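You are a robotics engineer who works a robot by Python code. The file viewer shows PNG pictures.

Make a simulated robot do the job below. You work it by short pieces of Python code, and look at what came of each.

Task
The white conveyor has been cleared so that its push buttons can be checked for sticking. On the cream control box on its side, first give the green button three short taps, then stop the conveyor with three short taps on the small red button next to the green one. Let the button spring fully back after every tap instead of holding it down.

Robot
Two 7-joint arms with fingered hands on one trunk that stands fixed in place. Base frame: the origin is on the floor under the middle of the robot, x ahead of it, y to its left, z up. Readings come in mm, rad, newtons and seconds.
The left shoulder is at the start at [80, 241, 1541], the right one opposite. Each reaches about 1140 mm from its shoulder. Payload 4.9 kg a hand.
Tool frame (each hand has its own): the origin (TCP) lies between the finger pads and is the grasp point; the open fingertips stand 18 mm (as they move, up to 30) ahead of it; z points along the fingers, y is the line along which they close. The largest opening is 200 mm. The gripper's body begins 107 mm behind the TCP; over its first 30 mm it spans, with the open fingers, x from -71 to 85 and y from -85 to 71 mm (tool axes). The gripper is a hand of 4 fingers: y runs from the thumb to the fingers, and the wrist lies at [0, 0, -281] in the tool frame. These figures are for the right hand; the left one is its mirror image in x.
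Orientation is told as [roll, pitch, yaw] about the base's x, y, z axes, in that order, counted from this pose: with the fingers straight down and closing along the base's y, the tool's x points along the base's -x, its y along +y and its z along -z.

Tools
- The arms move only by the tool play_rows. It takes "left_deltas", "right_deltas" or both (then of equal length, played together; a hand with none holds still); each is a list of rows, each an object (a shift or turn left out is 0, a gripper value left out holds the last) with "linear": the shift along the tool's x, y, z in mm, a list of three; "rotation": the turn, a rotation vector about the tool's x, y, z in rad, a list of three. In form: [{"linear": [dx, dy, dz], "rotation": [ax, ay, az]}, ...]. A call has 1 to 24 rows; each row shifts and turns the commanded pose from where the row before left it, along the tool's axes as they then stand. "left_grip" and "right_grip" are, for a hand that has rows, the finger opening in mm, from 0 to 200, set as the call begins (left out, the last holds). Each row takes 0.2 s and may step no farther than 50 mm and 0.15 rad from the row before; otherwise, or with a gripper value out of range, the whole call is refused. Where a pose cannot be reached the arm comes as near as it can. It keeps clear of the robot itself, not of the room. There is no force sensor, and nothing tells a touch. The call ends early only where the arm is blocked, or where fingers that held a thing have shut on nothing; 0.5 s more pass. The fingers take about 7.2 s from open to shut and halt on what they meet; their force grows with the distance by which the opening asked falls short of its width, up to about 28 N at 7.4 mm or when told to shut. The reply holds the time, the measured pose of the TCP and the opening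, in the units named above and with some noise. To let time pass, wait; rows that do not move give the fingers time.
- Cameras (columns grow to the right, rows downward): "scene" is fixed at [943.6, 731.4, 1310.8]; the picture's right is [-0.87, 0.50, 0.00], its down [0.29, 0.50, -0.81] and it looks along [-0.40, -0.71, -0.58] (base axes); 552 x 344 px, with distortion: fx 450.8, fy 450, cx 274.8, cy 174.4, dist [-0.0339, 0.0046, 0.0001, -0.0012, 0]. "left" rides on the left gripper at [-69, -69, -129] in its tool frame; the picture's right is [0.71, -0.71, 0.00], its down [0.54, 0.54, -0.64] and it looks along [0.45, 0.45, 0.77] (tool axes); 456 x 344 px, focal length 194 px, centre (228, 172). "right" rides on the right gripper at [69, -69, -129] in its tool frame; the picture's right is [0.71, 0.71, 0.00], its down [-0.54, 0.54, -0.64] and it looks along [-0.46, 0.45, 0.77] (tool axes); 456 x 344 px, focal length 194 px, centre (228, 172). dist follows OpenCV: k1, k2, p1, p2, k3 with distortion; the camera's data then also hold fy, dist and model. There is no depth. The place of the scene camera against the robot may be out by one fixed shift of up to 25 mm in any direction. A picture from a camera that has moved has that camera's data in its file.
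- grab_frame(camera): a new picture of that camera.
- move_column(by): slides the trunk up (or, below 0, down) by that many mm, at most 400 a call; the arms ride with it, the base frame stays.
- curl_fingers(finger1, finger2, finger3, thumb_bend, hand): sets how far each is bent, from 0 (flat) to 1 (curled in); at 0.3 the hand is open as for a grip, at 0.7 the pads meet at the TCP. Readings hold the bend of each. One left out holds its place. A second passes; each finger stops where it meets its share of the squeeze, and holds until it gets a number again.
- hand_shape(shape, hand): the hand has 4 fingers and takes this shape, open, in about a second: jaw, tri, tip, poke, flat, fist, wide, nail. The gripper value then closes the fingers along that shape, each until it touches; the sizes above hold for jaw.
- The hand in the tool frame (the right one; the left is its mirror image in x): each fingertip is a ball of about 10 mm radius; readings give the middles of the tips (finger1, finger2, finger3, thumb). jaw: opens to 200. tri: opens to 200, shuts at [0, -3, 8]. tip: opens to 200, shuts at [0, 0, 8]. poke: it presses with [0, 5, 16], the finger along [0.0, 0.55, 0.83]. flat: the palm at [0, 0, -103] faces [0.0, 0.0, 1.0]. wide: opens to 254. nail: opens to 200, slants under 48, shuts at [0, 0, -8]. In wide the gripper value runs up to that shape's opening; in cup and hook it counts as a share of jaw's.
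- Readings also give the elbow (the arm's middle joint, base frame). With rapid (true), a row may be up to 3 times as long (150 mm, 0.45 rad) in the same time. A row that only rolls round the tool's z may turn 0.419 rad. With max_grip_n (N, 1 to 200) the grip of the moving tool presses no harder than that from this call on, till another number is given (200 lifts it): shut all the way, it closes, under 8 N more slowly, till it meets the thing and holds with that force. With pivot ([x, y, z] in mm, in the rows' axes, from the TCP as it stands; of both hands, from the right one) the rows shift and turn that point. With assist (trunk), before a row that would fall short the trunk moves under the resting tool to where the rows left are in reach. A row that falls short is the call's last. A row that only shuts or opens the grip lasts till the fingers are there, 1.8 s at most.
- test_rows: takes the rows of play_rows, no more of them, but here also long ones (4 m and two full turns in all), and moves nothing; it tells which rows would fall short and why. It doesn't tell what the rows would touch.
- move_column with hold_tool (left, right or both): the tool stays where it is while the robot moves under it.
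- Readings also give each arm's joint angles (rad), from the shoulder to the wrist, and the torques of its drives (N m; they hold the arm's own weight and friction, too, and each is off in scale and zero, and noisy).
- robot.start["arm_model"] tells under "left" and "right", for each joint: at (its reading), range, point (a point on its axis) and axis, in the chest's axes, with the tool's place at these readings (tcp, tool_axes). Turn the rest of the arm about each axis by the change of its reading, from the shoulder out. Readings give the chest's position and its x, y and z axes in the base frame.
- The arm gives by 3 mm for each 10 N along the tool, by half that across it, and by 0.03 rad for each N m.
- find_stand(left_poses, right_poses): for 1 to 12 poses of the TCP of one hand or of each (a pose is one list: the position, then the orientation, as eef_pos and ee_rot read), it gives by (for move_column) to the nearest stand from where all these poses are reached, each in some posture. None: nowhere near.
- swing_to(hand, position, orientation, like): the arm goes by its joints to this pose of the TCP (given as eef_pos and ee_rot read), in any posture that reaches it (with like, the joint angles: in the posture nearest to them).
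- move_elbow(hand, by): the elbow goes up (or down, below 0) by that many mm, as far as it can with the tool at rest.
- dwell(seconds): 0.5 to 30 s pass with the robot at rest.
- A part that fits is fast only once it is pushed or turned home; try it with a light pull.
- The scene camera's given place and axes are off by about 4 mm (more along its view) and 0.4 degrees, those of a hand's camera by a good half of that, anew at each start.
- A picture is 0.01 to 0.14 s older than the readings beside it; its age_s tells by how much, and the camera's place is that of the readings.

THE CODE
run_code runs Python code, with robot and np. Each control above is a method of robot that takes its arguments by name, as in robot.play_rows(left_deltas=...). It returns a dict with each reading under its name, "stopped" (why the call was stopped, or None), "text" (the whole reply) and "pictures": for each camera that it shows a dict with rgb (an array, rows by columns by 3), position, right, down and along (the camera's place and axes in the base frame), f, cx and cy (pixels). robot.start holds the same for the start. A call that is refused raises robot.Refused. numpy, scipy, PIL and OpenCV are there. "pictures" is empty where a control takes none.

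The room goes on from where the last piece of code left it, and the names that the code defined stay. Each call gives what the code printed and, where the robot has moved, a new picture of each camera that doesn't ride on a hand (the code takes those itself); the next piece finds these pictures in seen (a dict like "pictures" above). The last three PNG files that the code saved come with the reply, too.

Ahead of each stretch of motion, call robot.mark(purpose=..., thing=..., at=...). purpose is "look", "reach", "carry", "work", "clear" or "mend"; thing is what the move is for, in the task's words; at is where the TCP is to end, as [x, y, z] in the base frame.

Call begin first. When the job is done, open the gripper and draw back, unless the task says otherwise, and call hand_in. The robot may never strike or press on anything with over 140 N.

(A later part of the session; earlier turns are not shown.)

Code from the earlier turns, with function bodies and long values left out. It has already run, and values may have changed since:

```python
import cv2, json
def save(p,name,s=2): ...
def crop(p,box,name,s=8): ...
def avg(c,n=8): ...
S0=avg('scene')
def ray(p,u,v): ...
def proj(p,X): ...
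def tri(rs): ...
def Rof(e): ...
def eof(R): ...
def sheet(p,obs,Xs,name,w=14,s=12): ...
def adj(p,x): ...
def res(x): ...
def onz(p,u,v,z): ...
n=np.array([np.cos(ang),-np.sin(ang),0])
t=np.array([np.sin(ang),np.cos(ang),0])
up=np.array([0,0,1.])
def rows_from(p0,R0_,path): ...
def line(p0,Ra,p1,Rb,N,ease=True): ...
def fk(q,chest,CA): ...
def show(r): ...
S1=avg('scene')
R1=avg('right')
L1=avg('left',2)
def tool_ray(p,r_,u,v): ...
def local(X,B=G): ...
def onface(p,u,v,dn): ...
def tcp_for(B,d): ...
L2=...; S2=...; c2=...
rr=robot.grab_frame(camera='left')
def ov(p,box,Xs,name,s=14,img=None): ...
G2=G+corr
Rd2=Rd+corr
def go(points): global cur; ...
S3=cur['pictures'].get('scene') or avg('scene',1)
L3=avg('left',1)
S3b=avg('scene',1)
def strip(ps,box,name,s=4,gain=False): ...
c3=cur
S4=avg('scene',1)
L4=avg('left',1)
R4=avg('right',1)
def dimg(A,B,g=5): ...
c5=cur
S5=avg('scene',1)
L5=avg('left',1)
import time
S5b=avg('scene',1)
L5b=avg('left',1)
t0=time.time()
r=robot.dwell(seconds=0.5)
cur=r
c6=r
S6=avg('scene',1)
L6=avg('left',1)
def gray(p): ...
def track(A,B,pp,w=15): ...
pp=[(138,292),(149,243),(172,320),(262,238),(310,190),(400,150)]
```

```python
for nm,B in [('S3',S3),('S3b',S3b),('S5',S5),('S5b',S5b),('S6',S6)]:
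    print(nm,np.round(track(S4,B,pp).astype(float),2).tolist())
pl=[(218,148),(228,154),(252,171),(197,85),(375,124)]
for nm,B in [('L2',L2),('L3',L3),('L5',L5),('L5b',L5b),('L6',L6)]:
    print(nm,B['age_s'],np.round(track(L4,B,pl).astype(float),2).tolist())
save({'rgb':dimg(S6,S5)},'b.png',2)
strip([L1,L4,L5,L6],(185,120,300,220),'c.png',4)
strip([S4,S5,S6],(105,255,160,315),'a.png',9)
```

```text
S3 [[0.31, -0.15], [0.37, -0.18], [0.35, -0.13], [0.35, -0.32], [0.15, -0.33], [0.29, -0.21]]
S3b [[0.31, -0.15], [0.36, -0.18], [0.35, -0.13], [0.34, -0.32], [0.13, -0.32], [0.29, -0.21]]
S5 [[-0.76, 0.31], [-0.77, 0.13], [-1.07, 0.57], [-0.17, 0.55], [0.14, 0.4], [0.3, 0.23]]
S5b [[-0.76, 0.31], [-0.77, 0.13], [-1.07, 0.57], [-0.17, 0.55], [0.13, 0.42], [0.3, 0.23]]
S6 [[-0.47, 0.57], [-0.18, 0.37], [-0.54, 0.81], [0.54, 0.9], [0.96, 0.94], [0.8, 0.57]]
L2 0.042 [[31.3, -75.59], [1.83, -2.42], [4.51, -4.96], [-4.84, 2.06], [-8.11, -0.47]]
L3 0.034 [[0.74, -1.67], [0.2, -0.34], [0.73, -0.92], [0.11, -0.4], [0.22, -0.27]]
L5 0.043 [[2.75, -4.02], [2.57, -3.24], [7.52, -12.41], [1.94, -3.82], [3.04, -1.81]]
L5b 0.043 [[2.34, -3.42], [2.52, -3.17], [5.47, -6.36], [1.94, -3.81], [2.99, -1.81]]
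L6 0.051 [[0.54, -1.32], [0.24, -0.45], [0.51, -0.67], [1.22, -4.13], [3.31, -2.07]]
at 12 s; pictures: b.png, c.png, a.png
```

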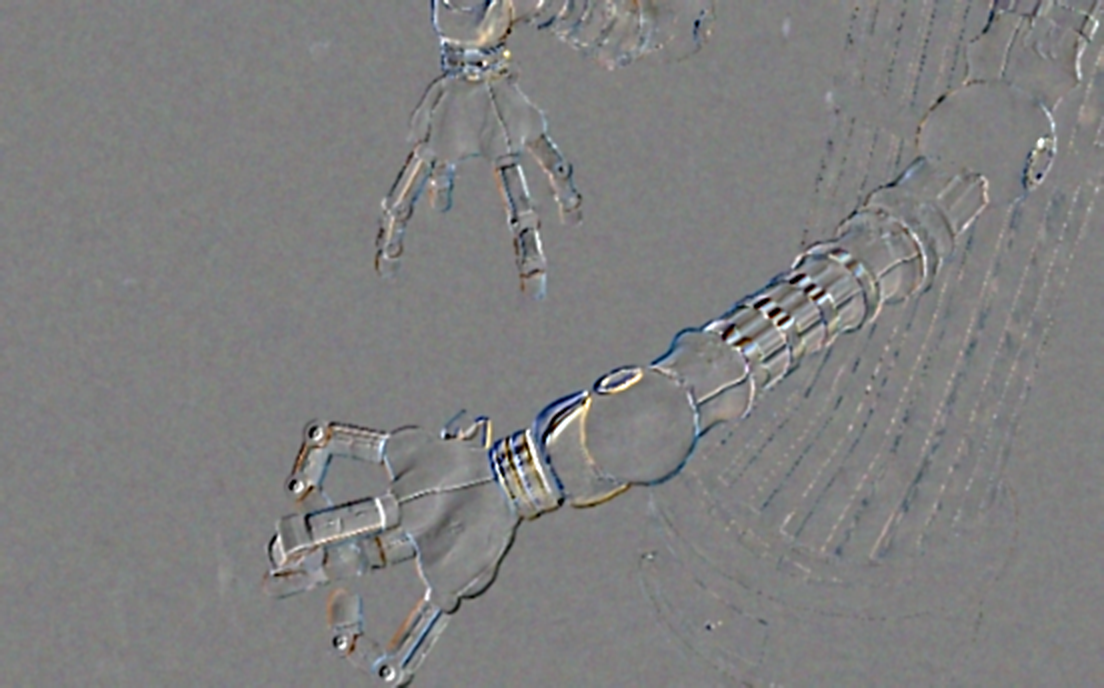

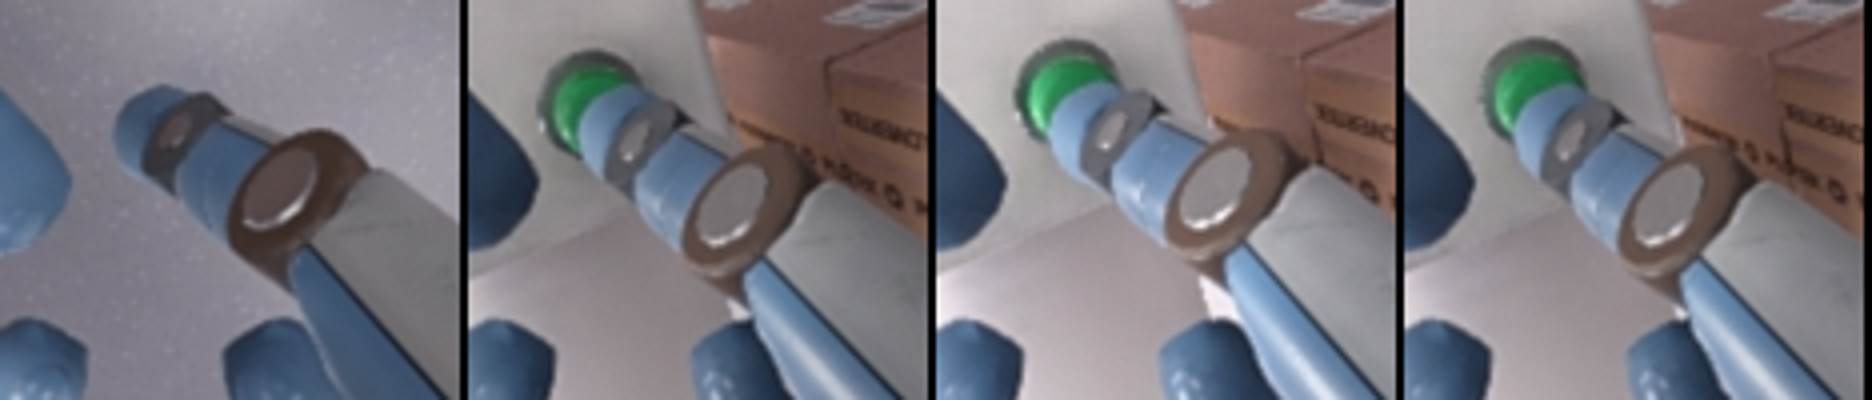

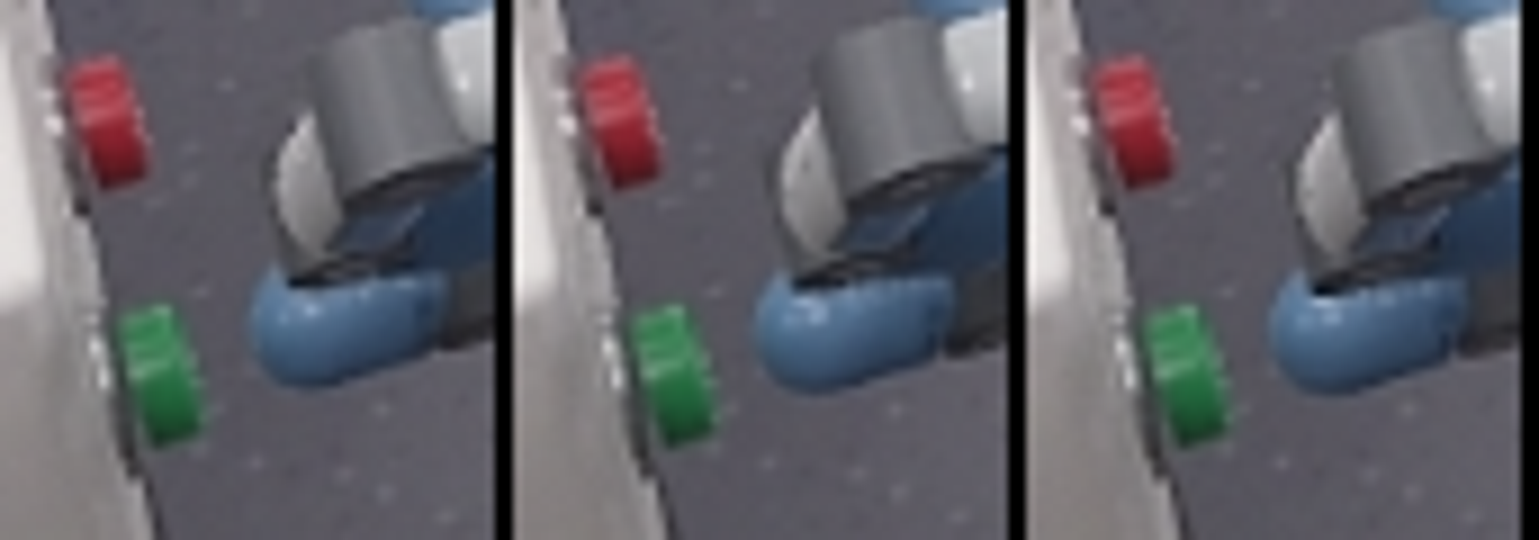

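```python
for nm,p in [('S1',S1),('L1',L1),('S2',S2),('L2',L2),('rr',rr['pictures']['left']),('S3',S3),('L3',L3),('S3b',S3b),('S4',S4),('L4',L4),('S5',S5),('L5',L5),('L5b',L5b),('L6',L6)]:
    print(nm,p['age_s'],p['position'],p['along'])
print(rr['text'])
for nm,c in [('c2',c2),('c3',c3),('c5',c5),('c6',c6)]:
    print(nm,c['clock'],np.array(c['left_eef_pos'])+Rof(c['left_ee_rot'])@np.array([-69.4,-68.8,-129]))
t0=time.time(); g=robot.grab_frame(camera='scene'); print(time.time()-t0,g['text'])
print(track(L1,L2,[(256,167),(229,152)]))
```

```text
S1 0.036 [ 943.6  731.4 1310.8] [-0.403 -0.707 -0.581]
L1 0.036 [522.6 304.2 909.8] [-0.456  0.453 -0.766]
S2 0.042 [ 943.6  731.4 1310.8] [-0.403 -0.707 -0.581]
L2 0.042 [729.6 195.8 814.4] [ 0.927  0.335 -0.169]
rr 0.042 [729.6 195.8 814.4] [ 0.927  0.335 -0.169]
S3 0.034 [ 943.6  731.4 1310.8] [-0.403 -0.707 -0.581]
L3 0.034 [747.4 195.8 817.2] [ 0.926  0.337 -0.169]
S3b 0.034 [ 943.6  731.4 1310.8] [-0.403 -0.707 -0.581]
S4 0.031 [ 943.6  731.4 1310.8] [-0.403 -0.707 -0.581]
L4 0.031 [747.9 195.5 816.8] [ 0.927  0.336 -0.169]
S5 0.043 [ 943.6  731.4 1310.8] [-0.403 -0.707 -0.581]
L5 0.043 [748.5 197.2 816.9] [ 0.928  0.336 -0.163]
L5b 0.043 [748.5 197.2 816.9] [ 0.928  0.336 -0.163]
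L6 0.051 [748.2 197.4 816.4] [ 0.928  0.336 -0.162]
taken
c2 7.6 [729.175 197.413 816.403]
c3 9.7 [747.316 194.1   816.479]
c5 12.0 [748.86  197.015 817.642]
c6 12.5 [748.46  197.215 817.242]
0.3995945453643799 taken
[[ -0.654   0.135]
 [-48.754  75.02 ]]
at 12 s; pictures: none, as the robot has not moved
```

```python
robot.mark(purpose='work',thing='green button',at=[float(v) for v in tcp_for(G2,1.5)])
S6=avg('scene',4)
pb=np.array(cur['left_eef_pos'])
go([pb+n*6.5,pb+n*9.6]); c7=cur
S7=avg('scene',4);L7=avg('left',1)
print(np.round(track(S6,S7,pp).astype(float),2).tolist())
print(np.round(track(L6,L7,pl).astype(float),2).tolist())
strip([S6,S7],(110,280,145,310),'a.png',20)
strip([L6,L7],(185,120,300,220),'c.png',6)
crop({'rgb':dimg(S7,S6,3)},(110,280,145,310),'b.png',20)
```

```text
stopped None
clock 14.0
left_eef_pos [909.7, 242.9, 788.0]
left_ee_rot [1.121, -0.524, -1.677]
left_grip_width 0.3
left_shape poke
left_bend [0.75, 0.75, 0.75, 0.79]
left_fingertips [[-34.3, 0.5, -38.9], [0.4, 35.6, -37.8], [34.4, 0.0, -37.6], [-0.5, -0.1, 7.7]]
left_joint angles [0.208, 0.342, -0.086, 1.058, 1.108, -0.501, -0.646]
left_joint torques [-0.86, 27.26, 0.45, 14.36, 0.85, 0.75, -0.09]
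right_eef_pos [584.4, -59.4, 845.2]
chest position [5.3, 0.5, 1415.2]
aim [909.949 243.41  787.6  ]
[[-6.86, 2.21], [-6.45, 2.02], [-6.71, 2.37], [-6.73, 1.76], [-6.3, 2.26], [-4.89, 1.09]]
[[-0.01, 0.58], [-0.15, 0.33], [-0.14, 0.18], [1.53, 0.46], [3.79, 0.99]]
at 14 s; pictures: scene, a.png, c.png, b.png
```

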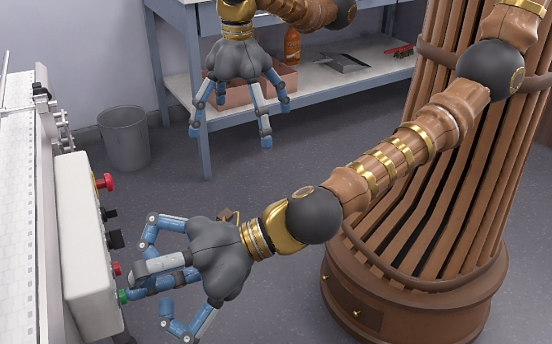

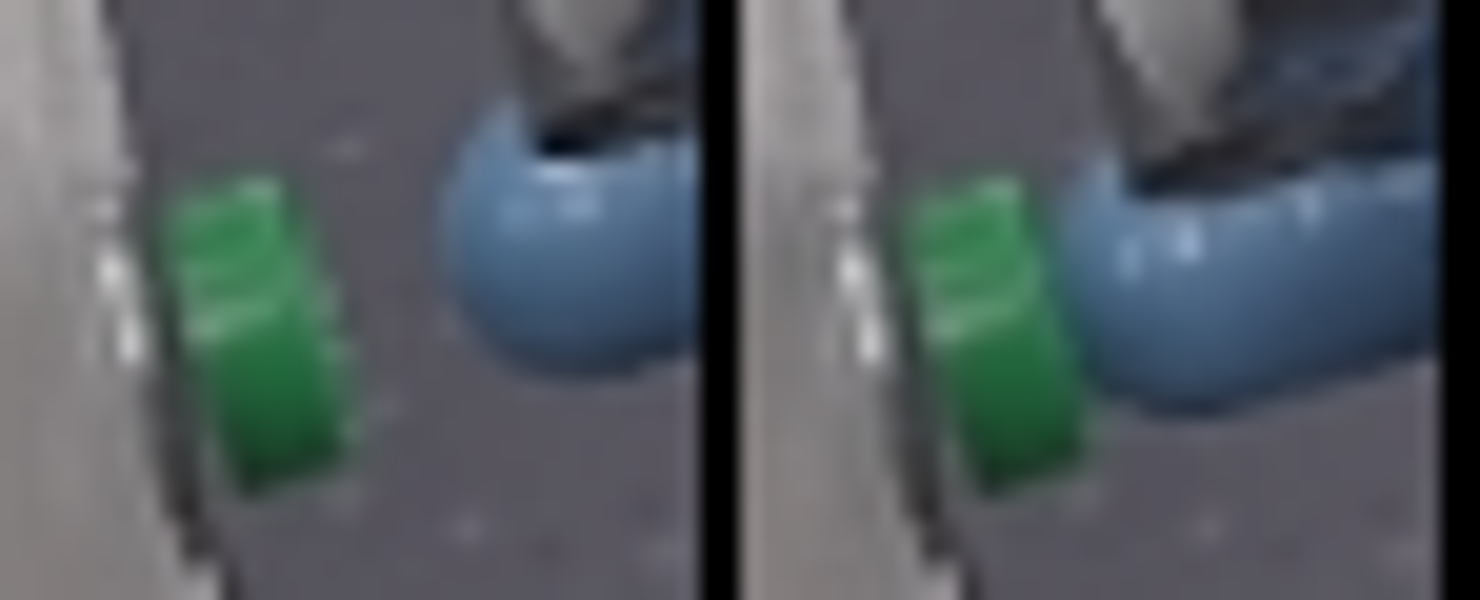

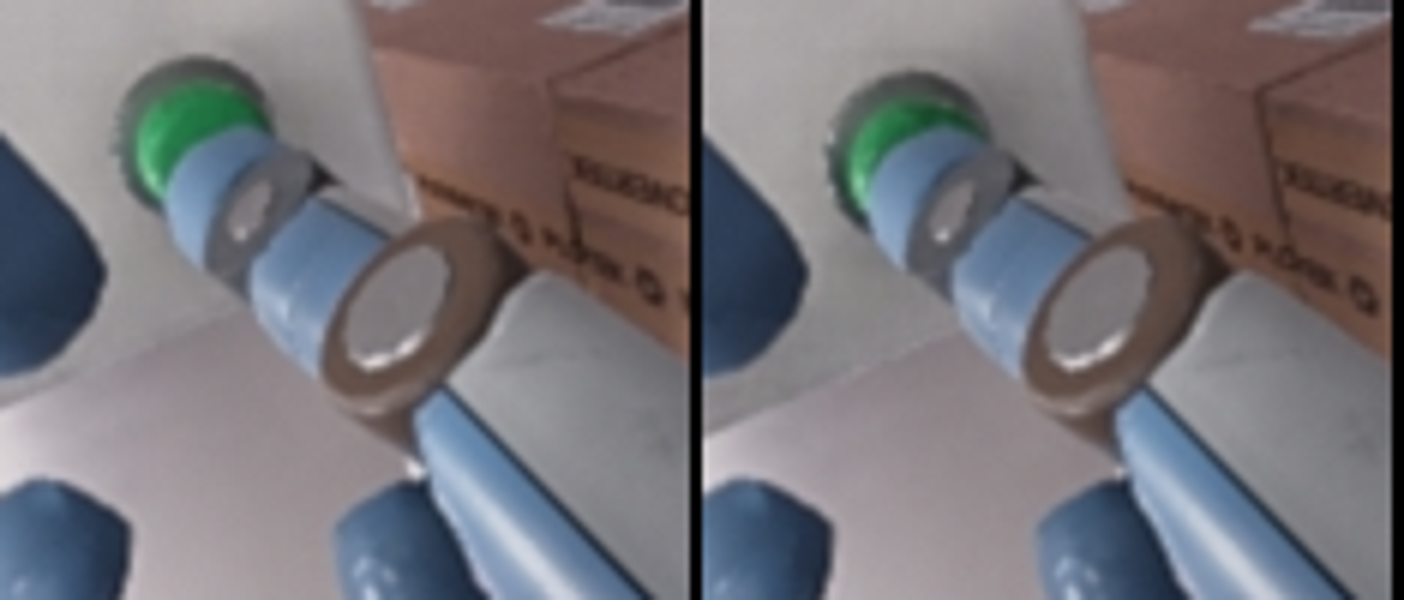

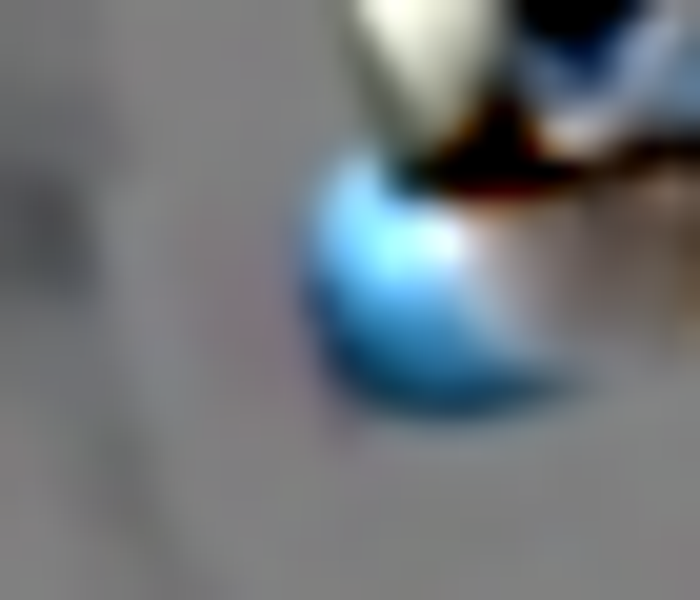

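```python
robot.mark(purpose='work',thing='green button',at=[float(v) for v in tcp_for(G2,3.5)])
pb=np.array(cur['left_eef_pos'])
go([pb+n*2.0]); c8=cur
S8=avg('scene',4);L8=avg('left',1)
pp2=[(131,294),(143,245),(165,322),(255,240),(304,192),(395,151)]
print(np.round(track(S7,S8,pp2).astype(float),2).tolist())
print(np.round(track(L7,L8,pl).astype(float),2).tolist())
def garea(p):
    A=np.asarray(p['rgb'],float)[286:308,114:132]; return np.clip(A[...,1]-A[...,2],0,None).sum()
print([garea(p) for p in (S6,S7,S8)])
strip([S7,S8],(110,280,145,310),'a.png',20)
strip([L7,L8],(185,120,300,220),'c.png',6)
crop({'rgb':dimg(S8,S7,3)},(110,280,145,310),'b.png',20)
```

```text
stopped None
clock 14.6
left_eef_pos [911.7, 242.1, 788.9]
left_ee_rot [1.121, -0.524, -1.677]
left_grip_width 0.3
left_shape poke
left_bend [0.75, 0.75, 0.75, 0.8]
left_fingertips [[-34.3, 0.5, -38.9], [0.4, 35.6, -37.8], [34.4, 0.0, -37.6], [-0.5, -0.1, 7.7]]
left_joint angles [0.206, 0.344, -0.086, 1.056, 1.108, -0.501, -0.644]
left_joint torques [-1.32, 27.79, 0.36, 14.62, 0.88, 0.68, -0.08]
right_eef_pos [584.4, -59.4, 845.2]
chest position [5.3, 0.5, 1415.2]
aim [911.689 242.694 788.   ]
[[-0.9, -0.18], [-0.89, -0.2], [-1.11, -0.09], [-0.92, -0.09], [-1.05, -0.34], [-0.72, -0.22]]
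[[0.68, -0.63], [2.15, -2.83], [3.79, -4.34], [0.91, 0.32], [0.73, 0.15]]
[np.float64(3334.25), np.float64(3019.75), np.float64(2947.5)]
at 15 s; pictures: scene, a.png, c.png, b.png
```

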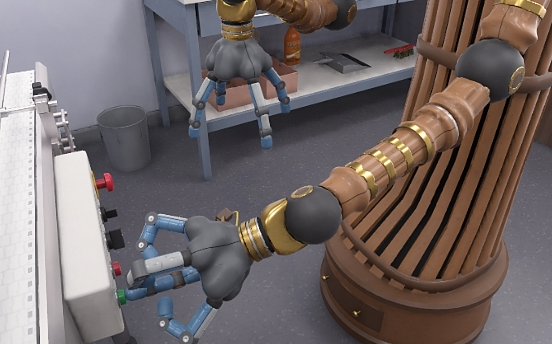

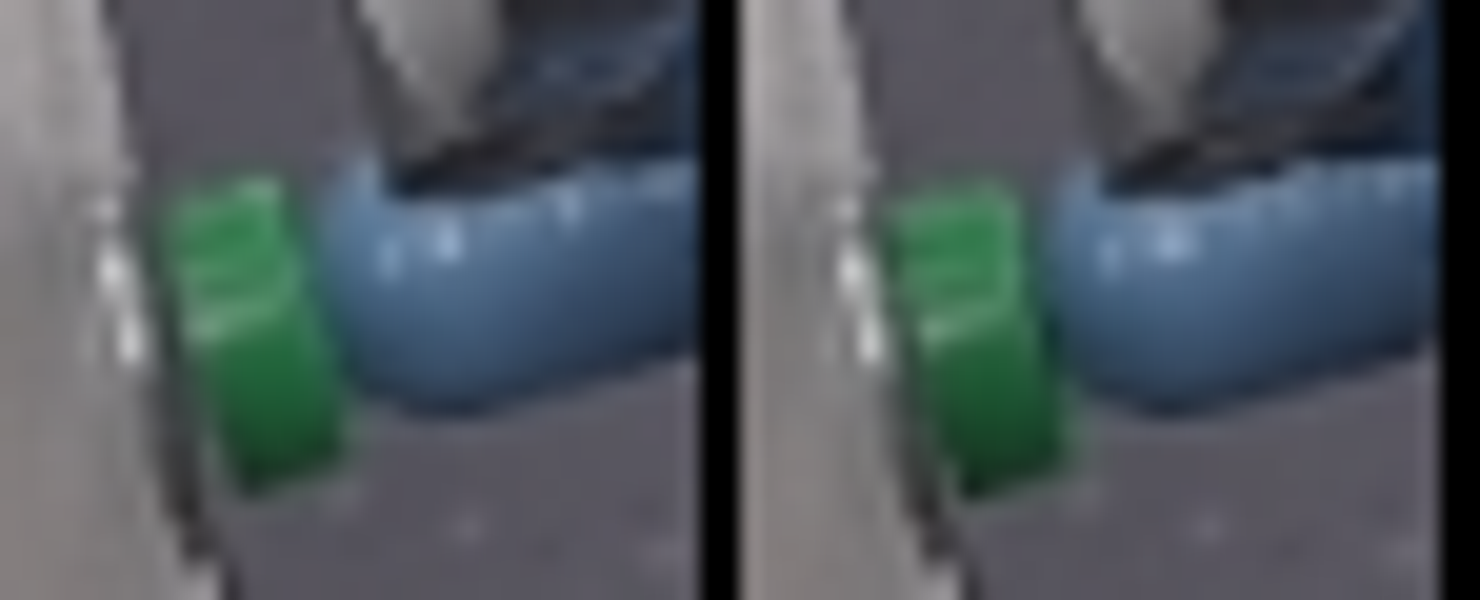

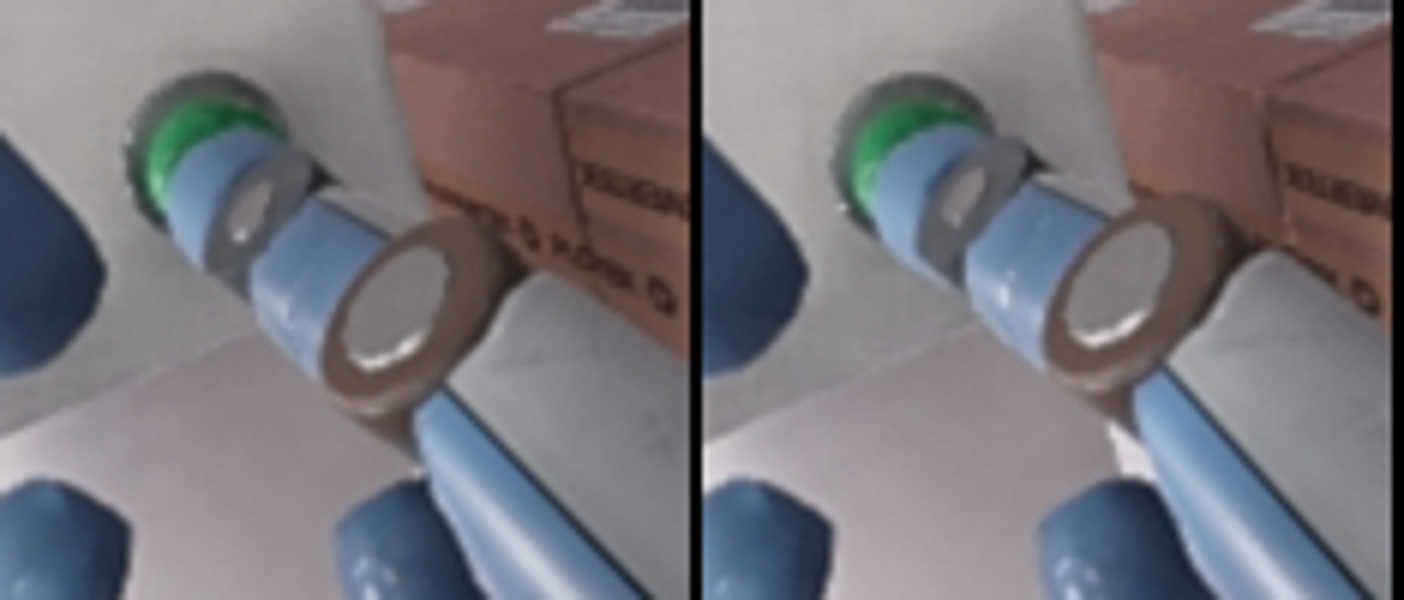

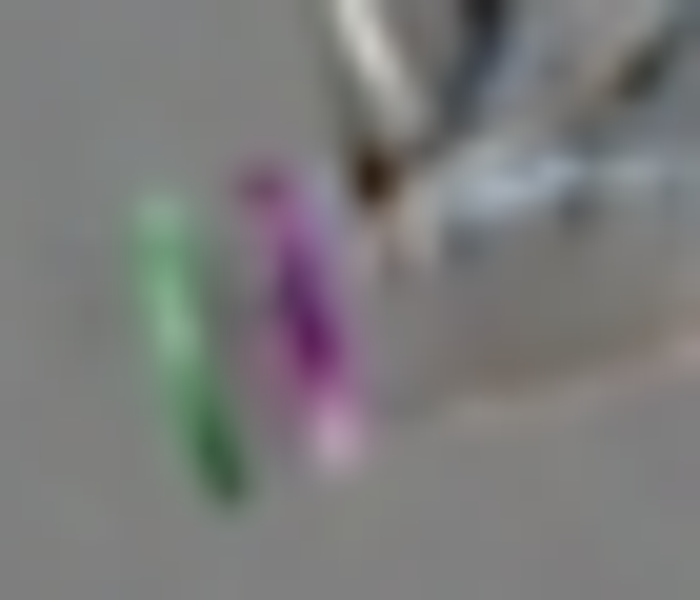

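```python
pb=np.array(cur['left_eef_pos'])
go([pb-n*0.4]); c9=cur
S9=avg('scene',4);L9=avg('left',1)
print(np.round(track(S7,S9,pp2).astype(float),2).tolist())
print(np.round(track(L7,L9,pl).astype(float),2).tolist())
def gcen(p):
    A=np.asarray(p['rgb'],float)[286:308,114:132]; w=np.clip(A[...,1]-A[...,2],0,None); w=w[5:16]; return ((w*np.arange(18)).sum(1)/w.sum(1)).mean()
print([round((gcen(S6)-gcen(p))/0.684,2) for p in (S0,S2,S4,S5,S6,S7,S8,S9)])
strip([S7,S8,S9],(110,280,140,310),'a.png',16)
strip([L2,L8,L9],(185,120,300,220),'c.png',5)
```

```text
stopped None
clock 14.9
left_eef_pos [911.6, 242.0, 788.9]
left_ee_rot [1.121, -0.524, -1.677]
left_grip_width 0.3
left_shape poke
left_bend [0.75, 0.75, 0.75, 0.79]
left_fingertips [[-34.3, 0.5, -38.9], [0.4, 35.6, -37.8], [34.4, 0.0, -37.6], [-0.5, -0.1, 7.7]]
left_joint angles [0.206, 0.344, -0.086, 1.056, 1.107, -0.501, -0.644]
left_joint torques [-1.47, 28.15, 0.34, 14.37, 1.02, 0.88, -0.13]
right_eef_pos [584.4, -59.4, 845.2]
chest position [5.2, 0.5, 1415.2]
aim [911.302 242.141 788.9  ]
[[-0.89, -0.22], [-0.83, -0.27], [-1.01, -0.19], [-0.88, -0.19], [-0.95, -0.4], [-0.69, -0.25]]
[[0.52, -0.8], [0.59, -0.93], [0.82, -1.13], [0.86, 0.57], [0.87, 0.23]]
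[np.float64(-0.06), np.float64(-0.07), np.float64(-0.04), np.float64(-0.03), np.float64(0.0), np.float64(0.28), np.float64(1.72), np.float64(1.69)]
at 15 s; pictures: scene, a.png, c.png
```

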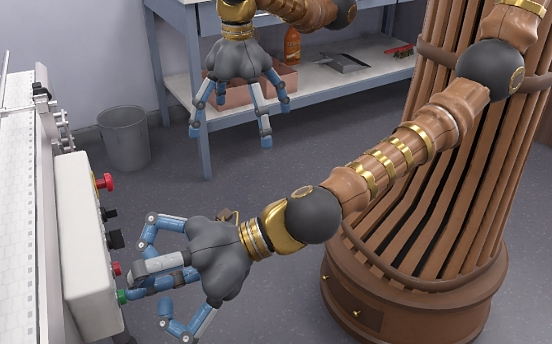

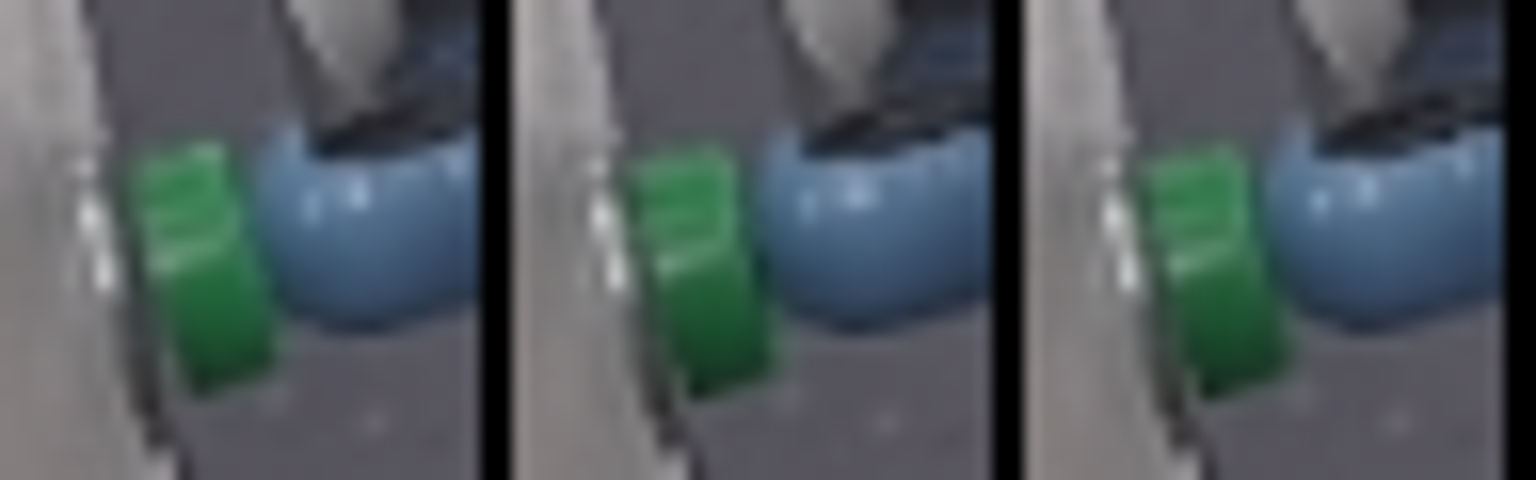

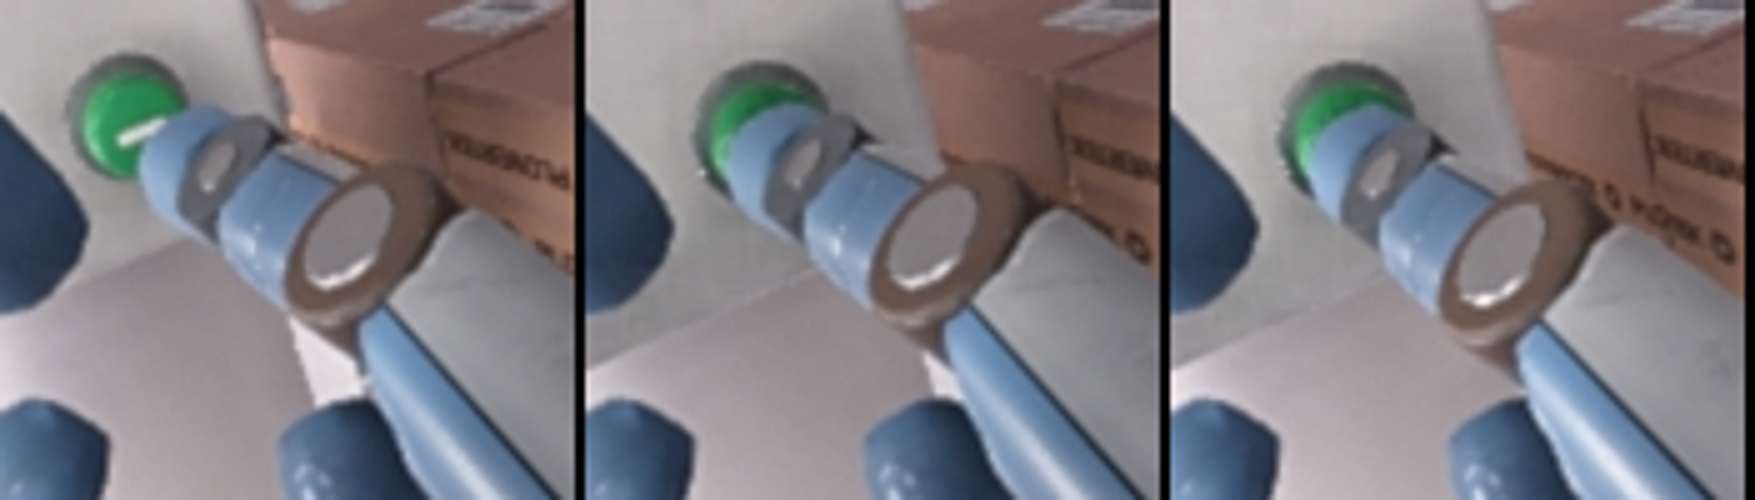

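```python
pb=np.array(cur['left_eef_pos'])
robot.mark(purpose='work',thing='green button',at=[float(v) for v in pb-n*13])
go([pb+n*6.5,pb+n*8.2,pb-n*13])
S10=avg('scene',2)
print('green in by',round((gcen(S6)-gcen(S10))/0.684,2))
if cur['stopped'] is None:
    pr=tcp_for(Rd2,-8)
    robot.mark(purpose='reach',thing='small red button',at=[float(v) for v in pr])
    pb=np.array(cur['left_eef_pos'])
    go([pb+(pr-pb)*u for u in (0.28,0.72,1)])
S11=avg('scene',2);L11=avg('left',1)
strip([S6,S10,S11],(100,235,155,315),'a.png',9)
save(L11,'b.png',2)
strip([S2,S10,S11],(0,170,45,344),'c.png',4,True)
```

```text
stopped None
clock 16.0
left_eef_pos [898.7, 244.4, 788.1]
left_ee_rot [1.121, -0.524, -1.677]
left_grip_width 0.3
left_shape poke
left_bend [0.75, 0.75, 0.75, 0.82]
left_fingertips [[-34.3, 0.5, -38.9], [0.4, 35.6, -37.8], [34.4, 0.0, -37.6], [-0.5, -0.1, 7.7]]
left_joint angles [0.213, 0.311, -0.084, 1.105, 1.084, -0.513, -0.621]
left_joint torques [-0.9, 26.02, 0.76, 14.56, 0.79, 0.76, -0.07]
right_eef_pos [584.5, -59.9, 845.4]
chest position [5.0, 0.4, 1415.3]
aim [898.669 243.341 788.9  ]
green in by -0.07
stopped None
clock 17.0
left_eef_pos [892.9, 183.5, 785.5]
left_ee_rot [1.12, -0.523, -1.675]
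left_grip_width 0.3
left_shape poke
left_bend [0.75, 0.75, 0.75, 0.81]
left_fingertips [[-34.3, 0.5, -38.9], [0.4, 35.6, -37.8], [34.4, 0.0, -37.6], [-0.5, -0.1, 7.7]]
left_joint angles [0.12, 0.279, -0.101, 1.143, 0.974, -0.426, -0.478]
left_joint torques [-0.32, 25.11, 0.55, 14.34, 0.75, 0.99, -0.16]
right_eef_pos [584.4, -59.9, 845.1]
chest position [5.2, 0.0, 1415.2]
aim [894.059 183.459 786.891]
at 17 s; pictures: scene, a.png, b.png, c.png
```

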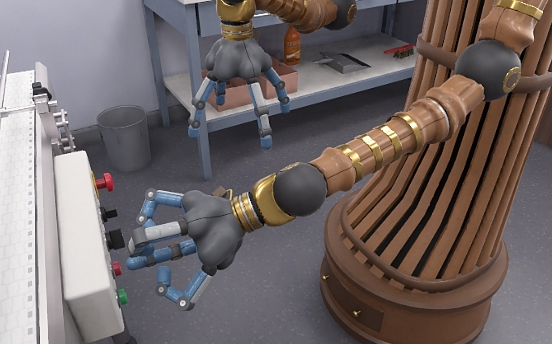

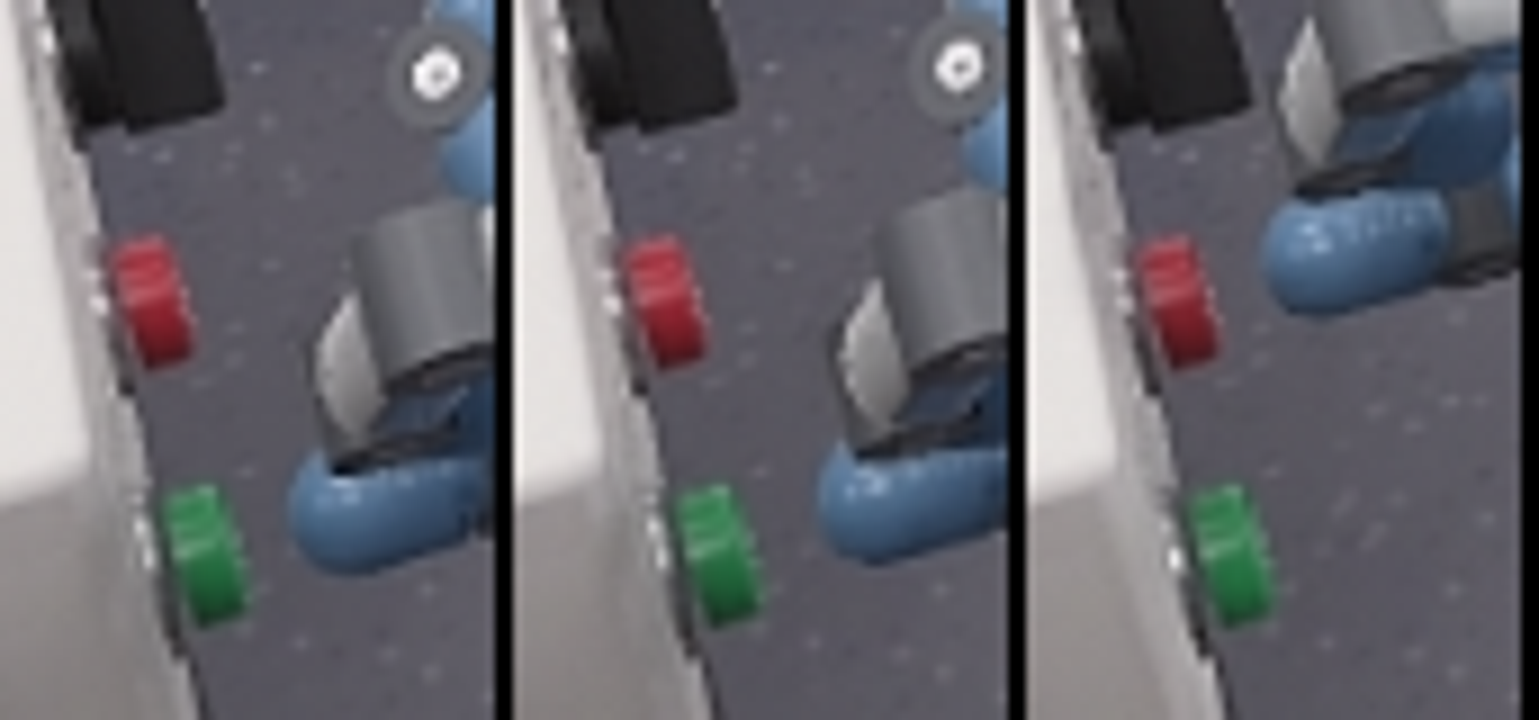

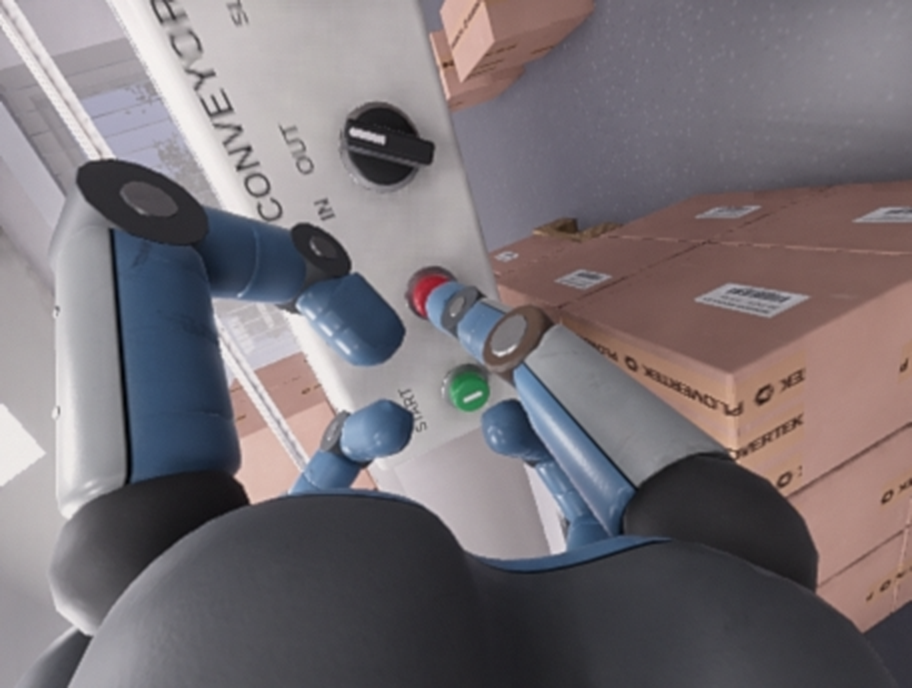

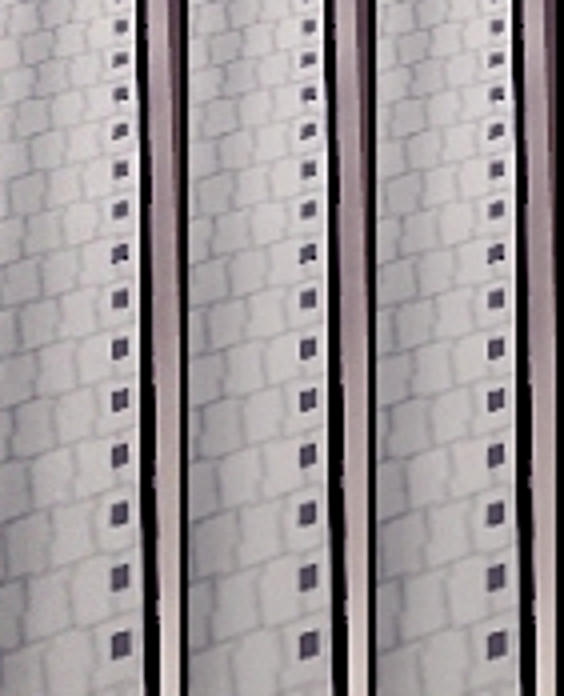

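```python
def rcen(p):
    A=np.asarray(p['rgb'],float)[263:273,108:125]; w=np.clip(A[...,0]-A[...,1]-8,0,None); return ((w*np.arange(17)).sum(1)/w.sum(1)).mean()
r0=rcen(S11); Ss=[S11]
robot.mark(purpose='work',thing='small red button',at=[float(v) for v in cur['left_eef_pos']])
for i in range(3):
    pb=np.array(cur['left_eef_pos']);Ra=Rof(cur['left_ee_rot'])
    cur=robot.play_rows(left_deltas=rows_from(pb,Ra,[(pb+n*d,Ra) for d in (17.5,20,0)]))
    s_=avg('scene',2);Ss.append(s_); dd=(r0-rcen(s_))/0.65
    print(i+1,cur['stopped'],cur['clock'],cur['left_eef_pos'],'red in by',round(dd,2))
    if cur['stopped'] or dd>0.7: break
strip(Ss,(100,230,145,315),'a.png',8)
L12=avg('left',1);save(L12,'b.png',2)
```

```text
1 None 18.1 [893.2, 182.6, 786.8] red in by -0.02
2 None 19.2 [893.4, 182.9, 787.3] red in by -0.02
3 None 20.4 [893.5, 182.9, 786.4] red in by -0.02
at 20 s; pictures: scene, a.png, b.png
```

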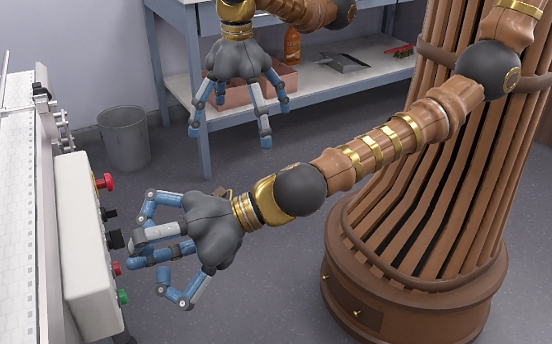

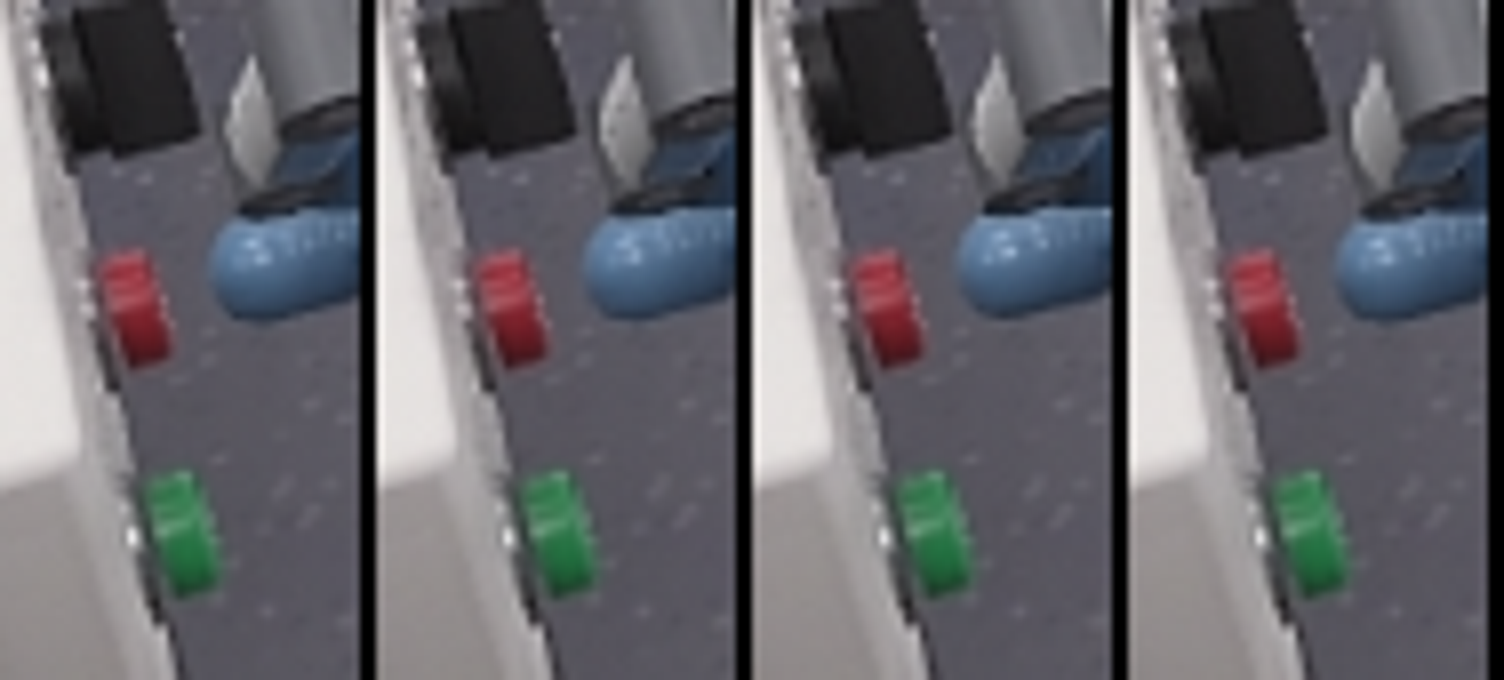

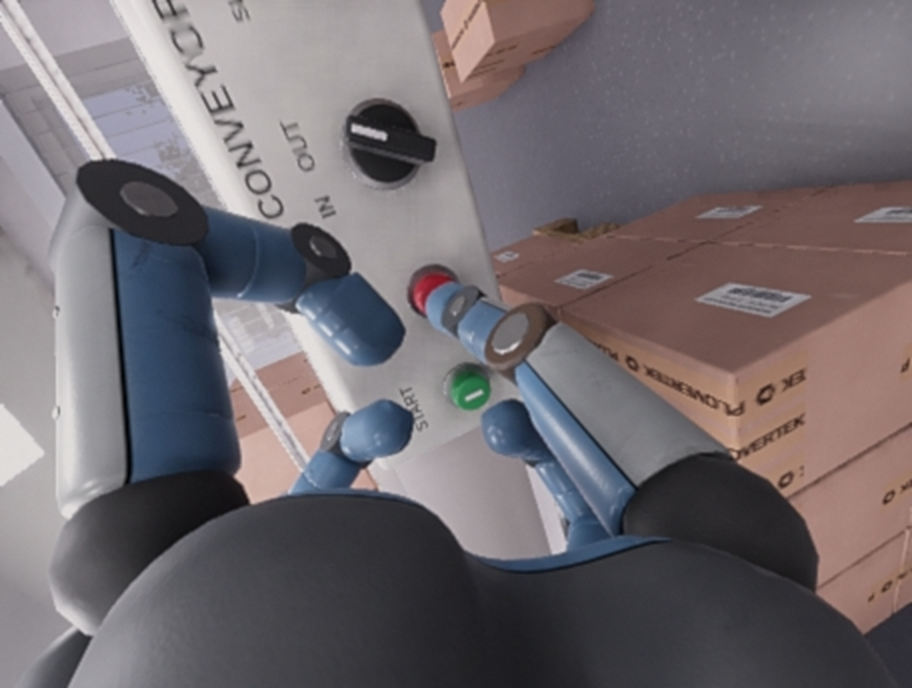

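```python
pb=np.array(cur['left_eef_pos']);Ra=Rof(cur['left_ee_rot'])
pe=pb-n*200+t*60+up*20
robot.mark(purpose='clear',thing='small red button',at=[float(v) for v in pe])
cur=robot.play_rows(left_deltas=rows_from(pb,Ra,line(pb,Ra,pe,Ra,6))); print(cur['stopped'],cur['left_eef_pos'])
if np.linalg.norm(np.array(cur['left_eef_pos'])-pe)<20:
    cur=robot.hand_shape(shape='jaw',hand='left'); show(cur)
S13=avg('scene',2);L13=avg('left',1)
strip([S0,S13],(0,140,150,344),'a.png',5);save(L13,'b.png',2)
```

```text
None [700.7, 264.2, 808.1]
stopped None
clock 23.0
left_eef_pos [700.4, 264.4, 806.9]
left_ee_rot [1.12, -0.525, -1.677]
left_grip_width 189.2
left_shape jaw
left_bend [0.31, 0.32, 0.31, 0.32]
left_fingertips [[-106.2, 0.2, 9.2], [0.1, 106.2, 8.8], [105.5, 0.1, 9.8], [0.1, -109.0, 9.4]]
left_joint angles [0.262, -0.141, 0.023, 1.686, 0.997, -0.707, -0.56]
left_joint torques [-0.85, 10.94, -0.2, 14.38, 1.21, 0.97, -0.13]
right_eef_pos [584.2, -59.4, 844.9]
chest position [4.2, 1.0, 1415.9]
at 23 s; pictures: scene, a.png, b.png
```

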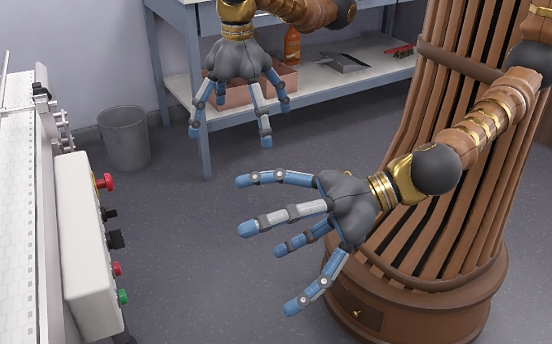

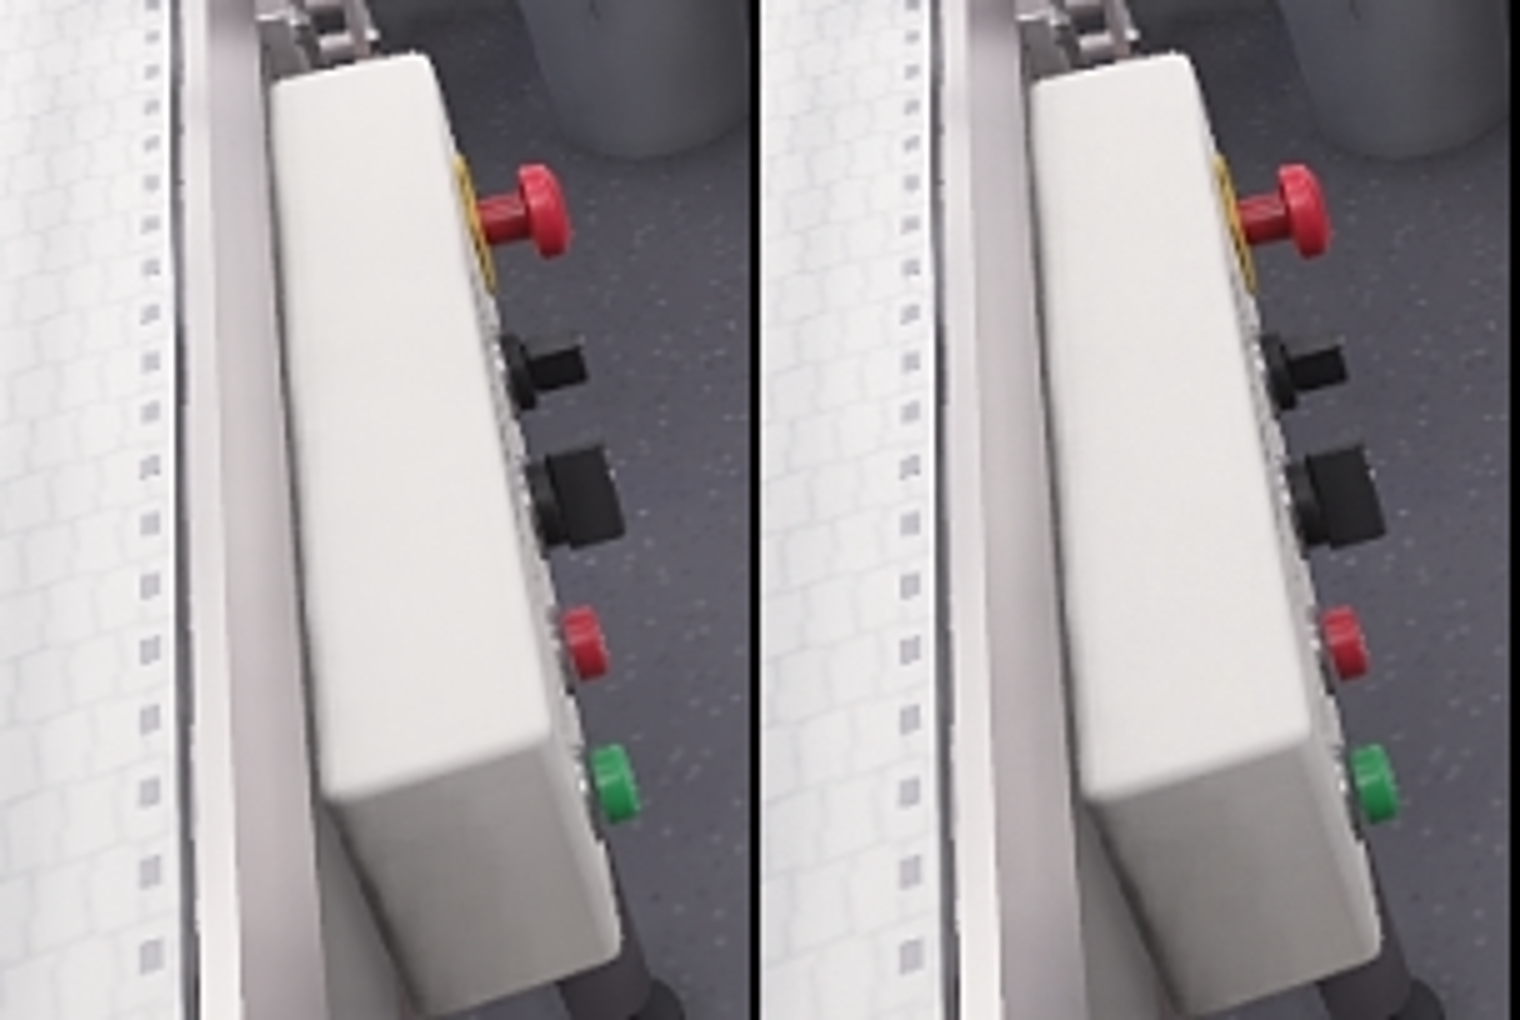

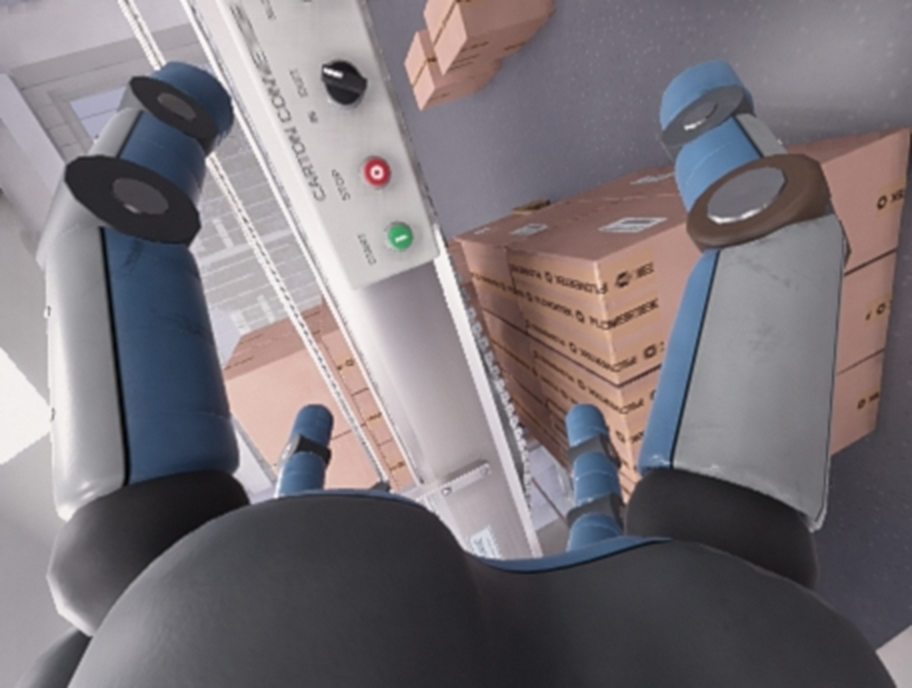

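Request:
hand_in()

```text
Handed in.
```

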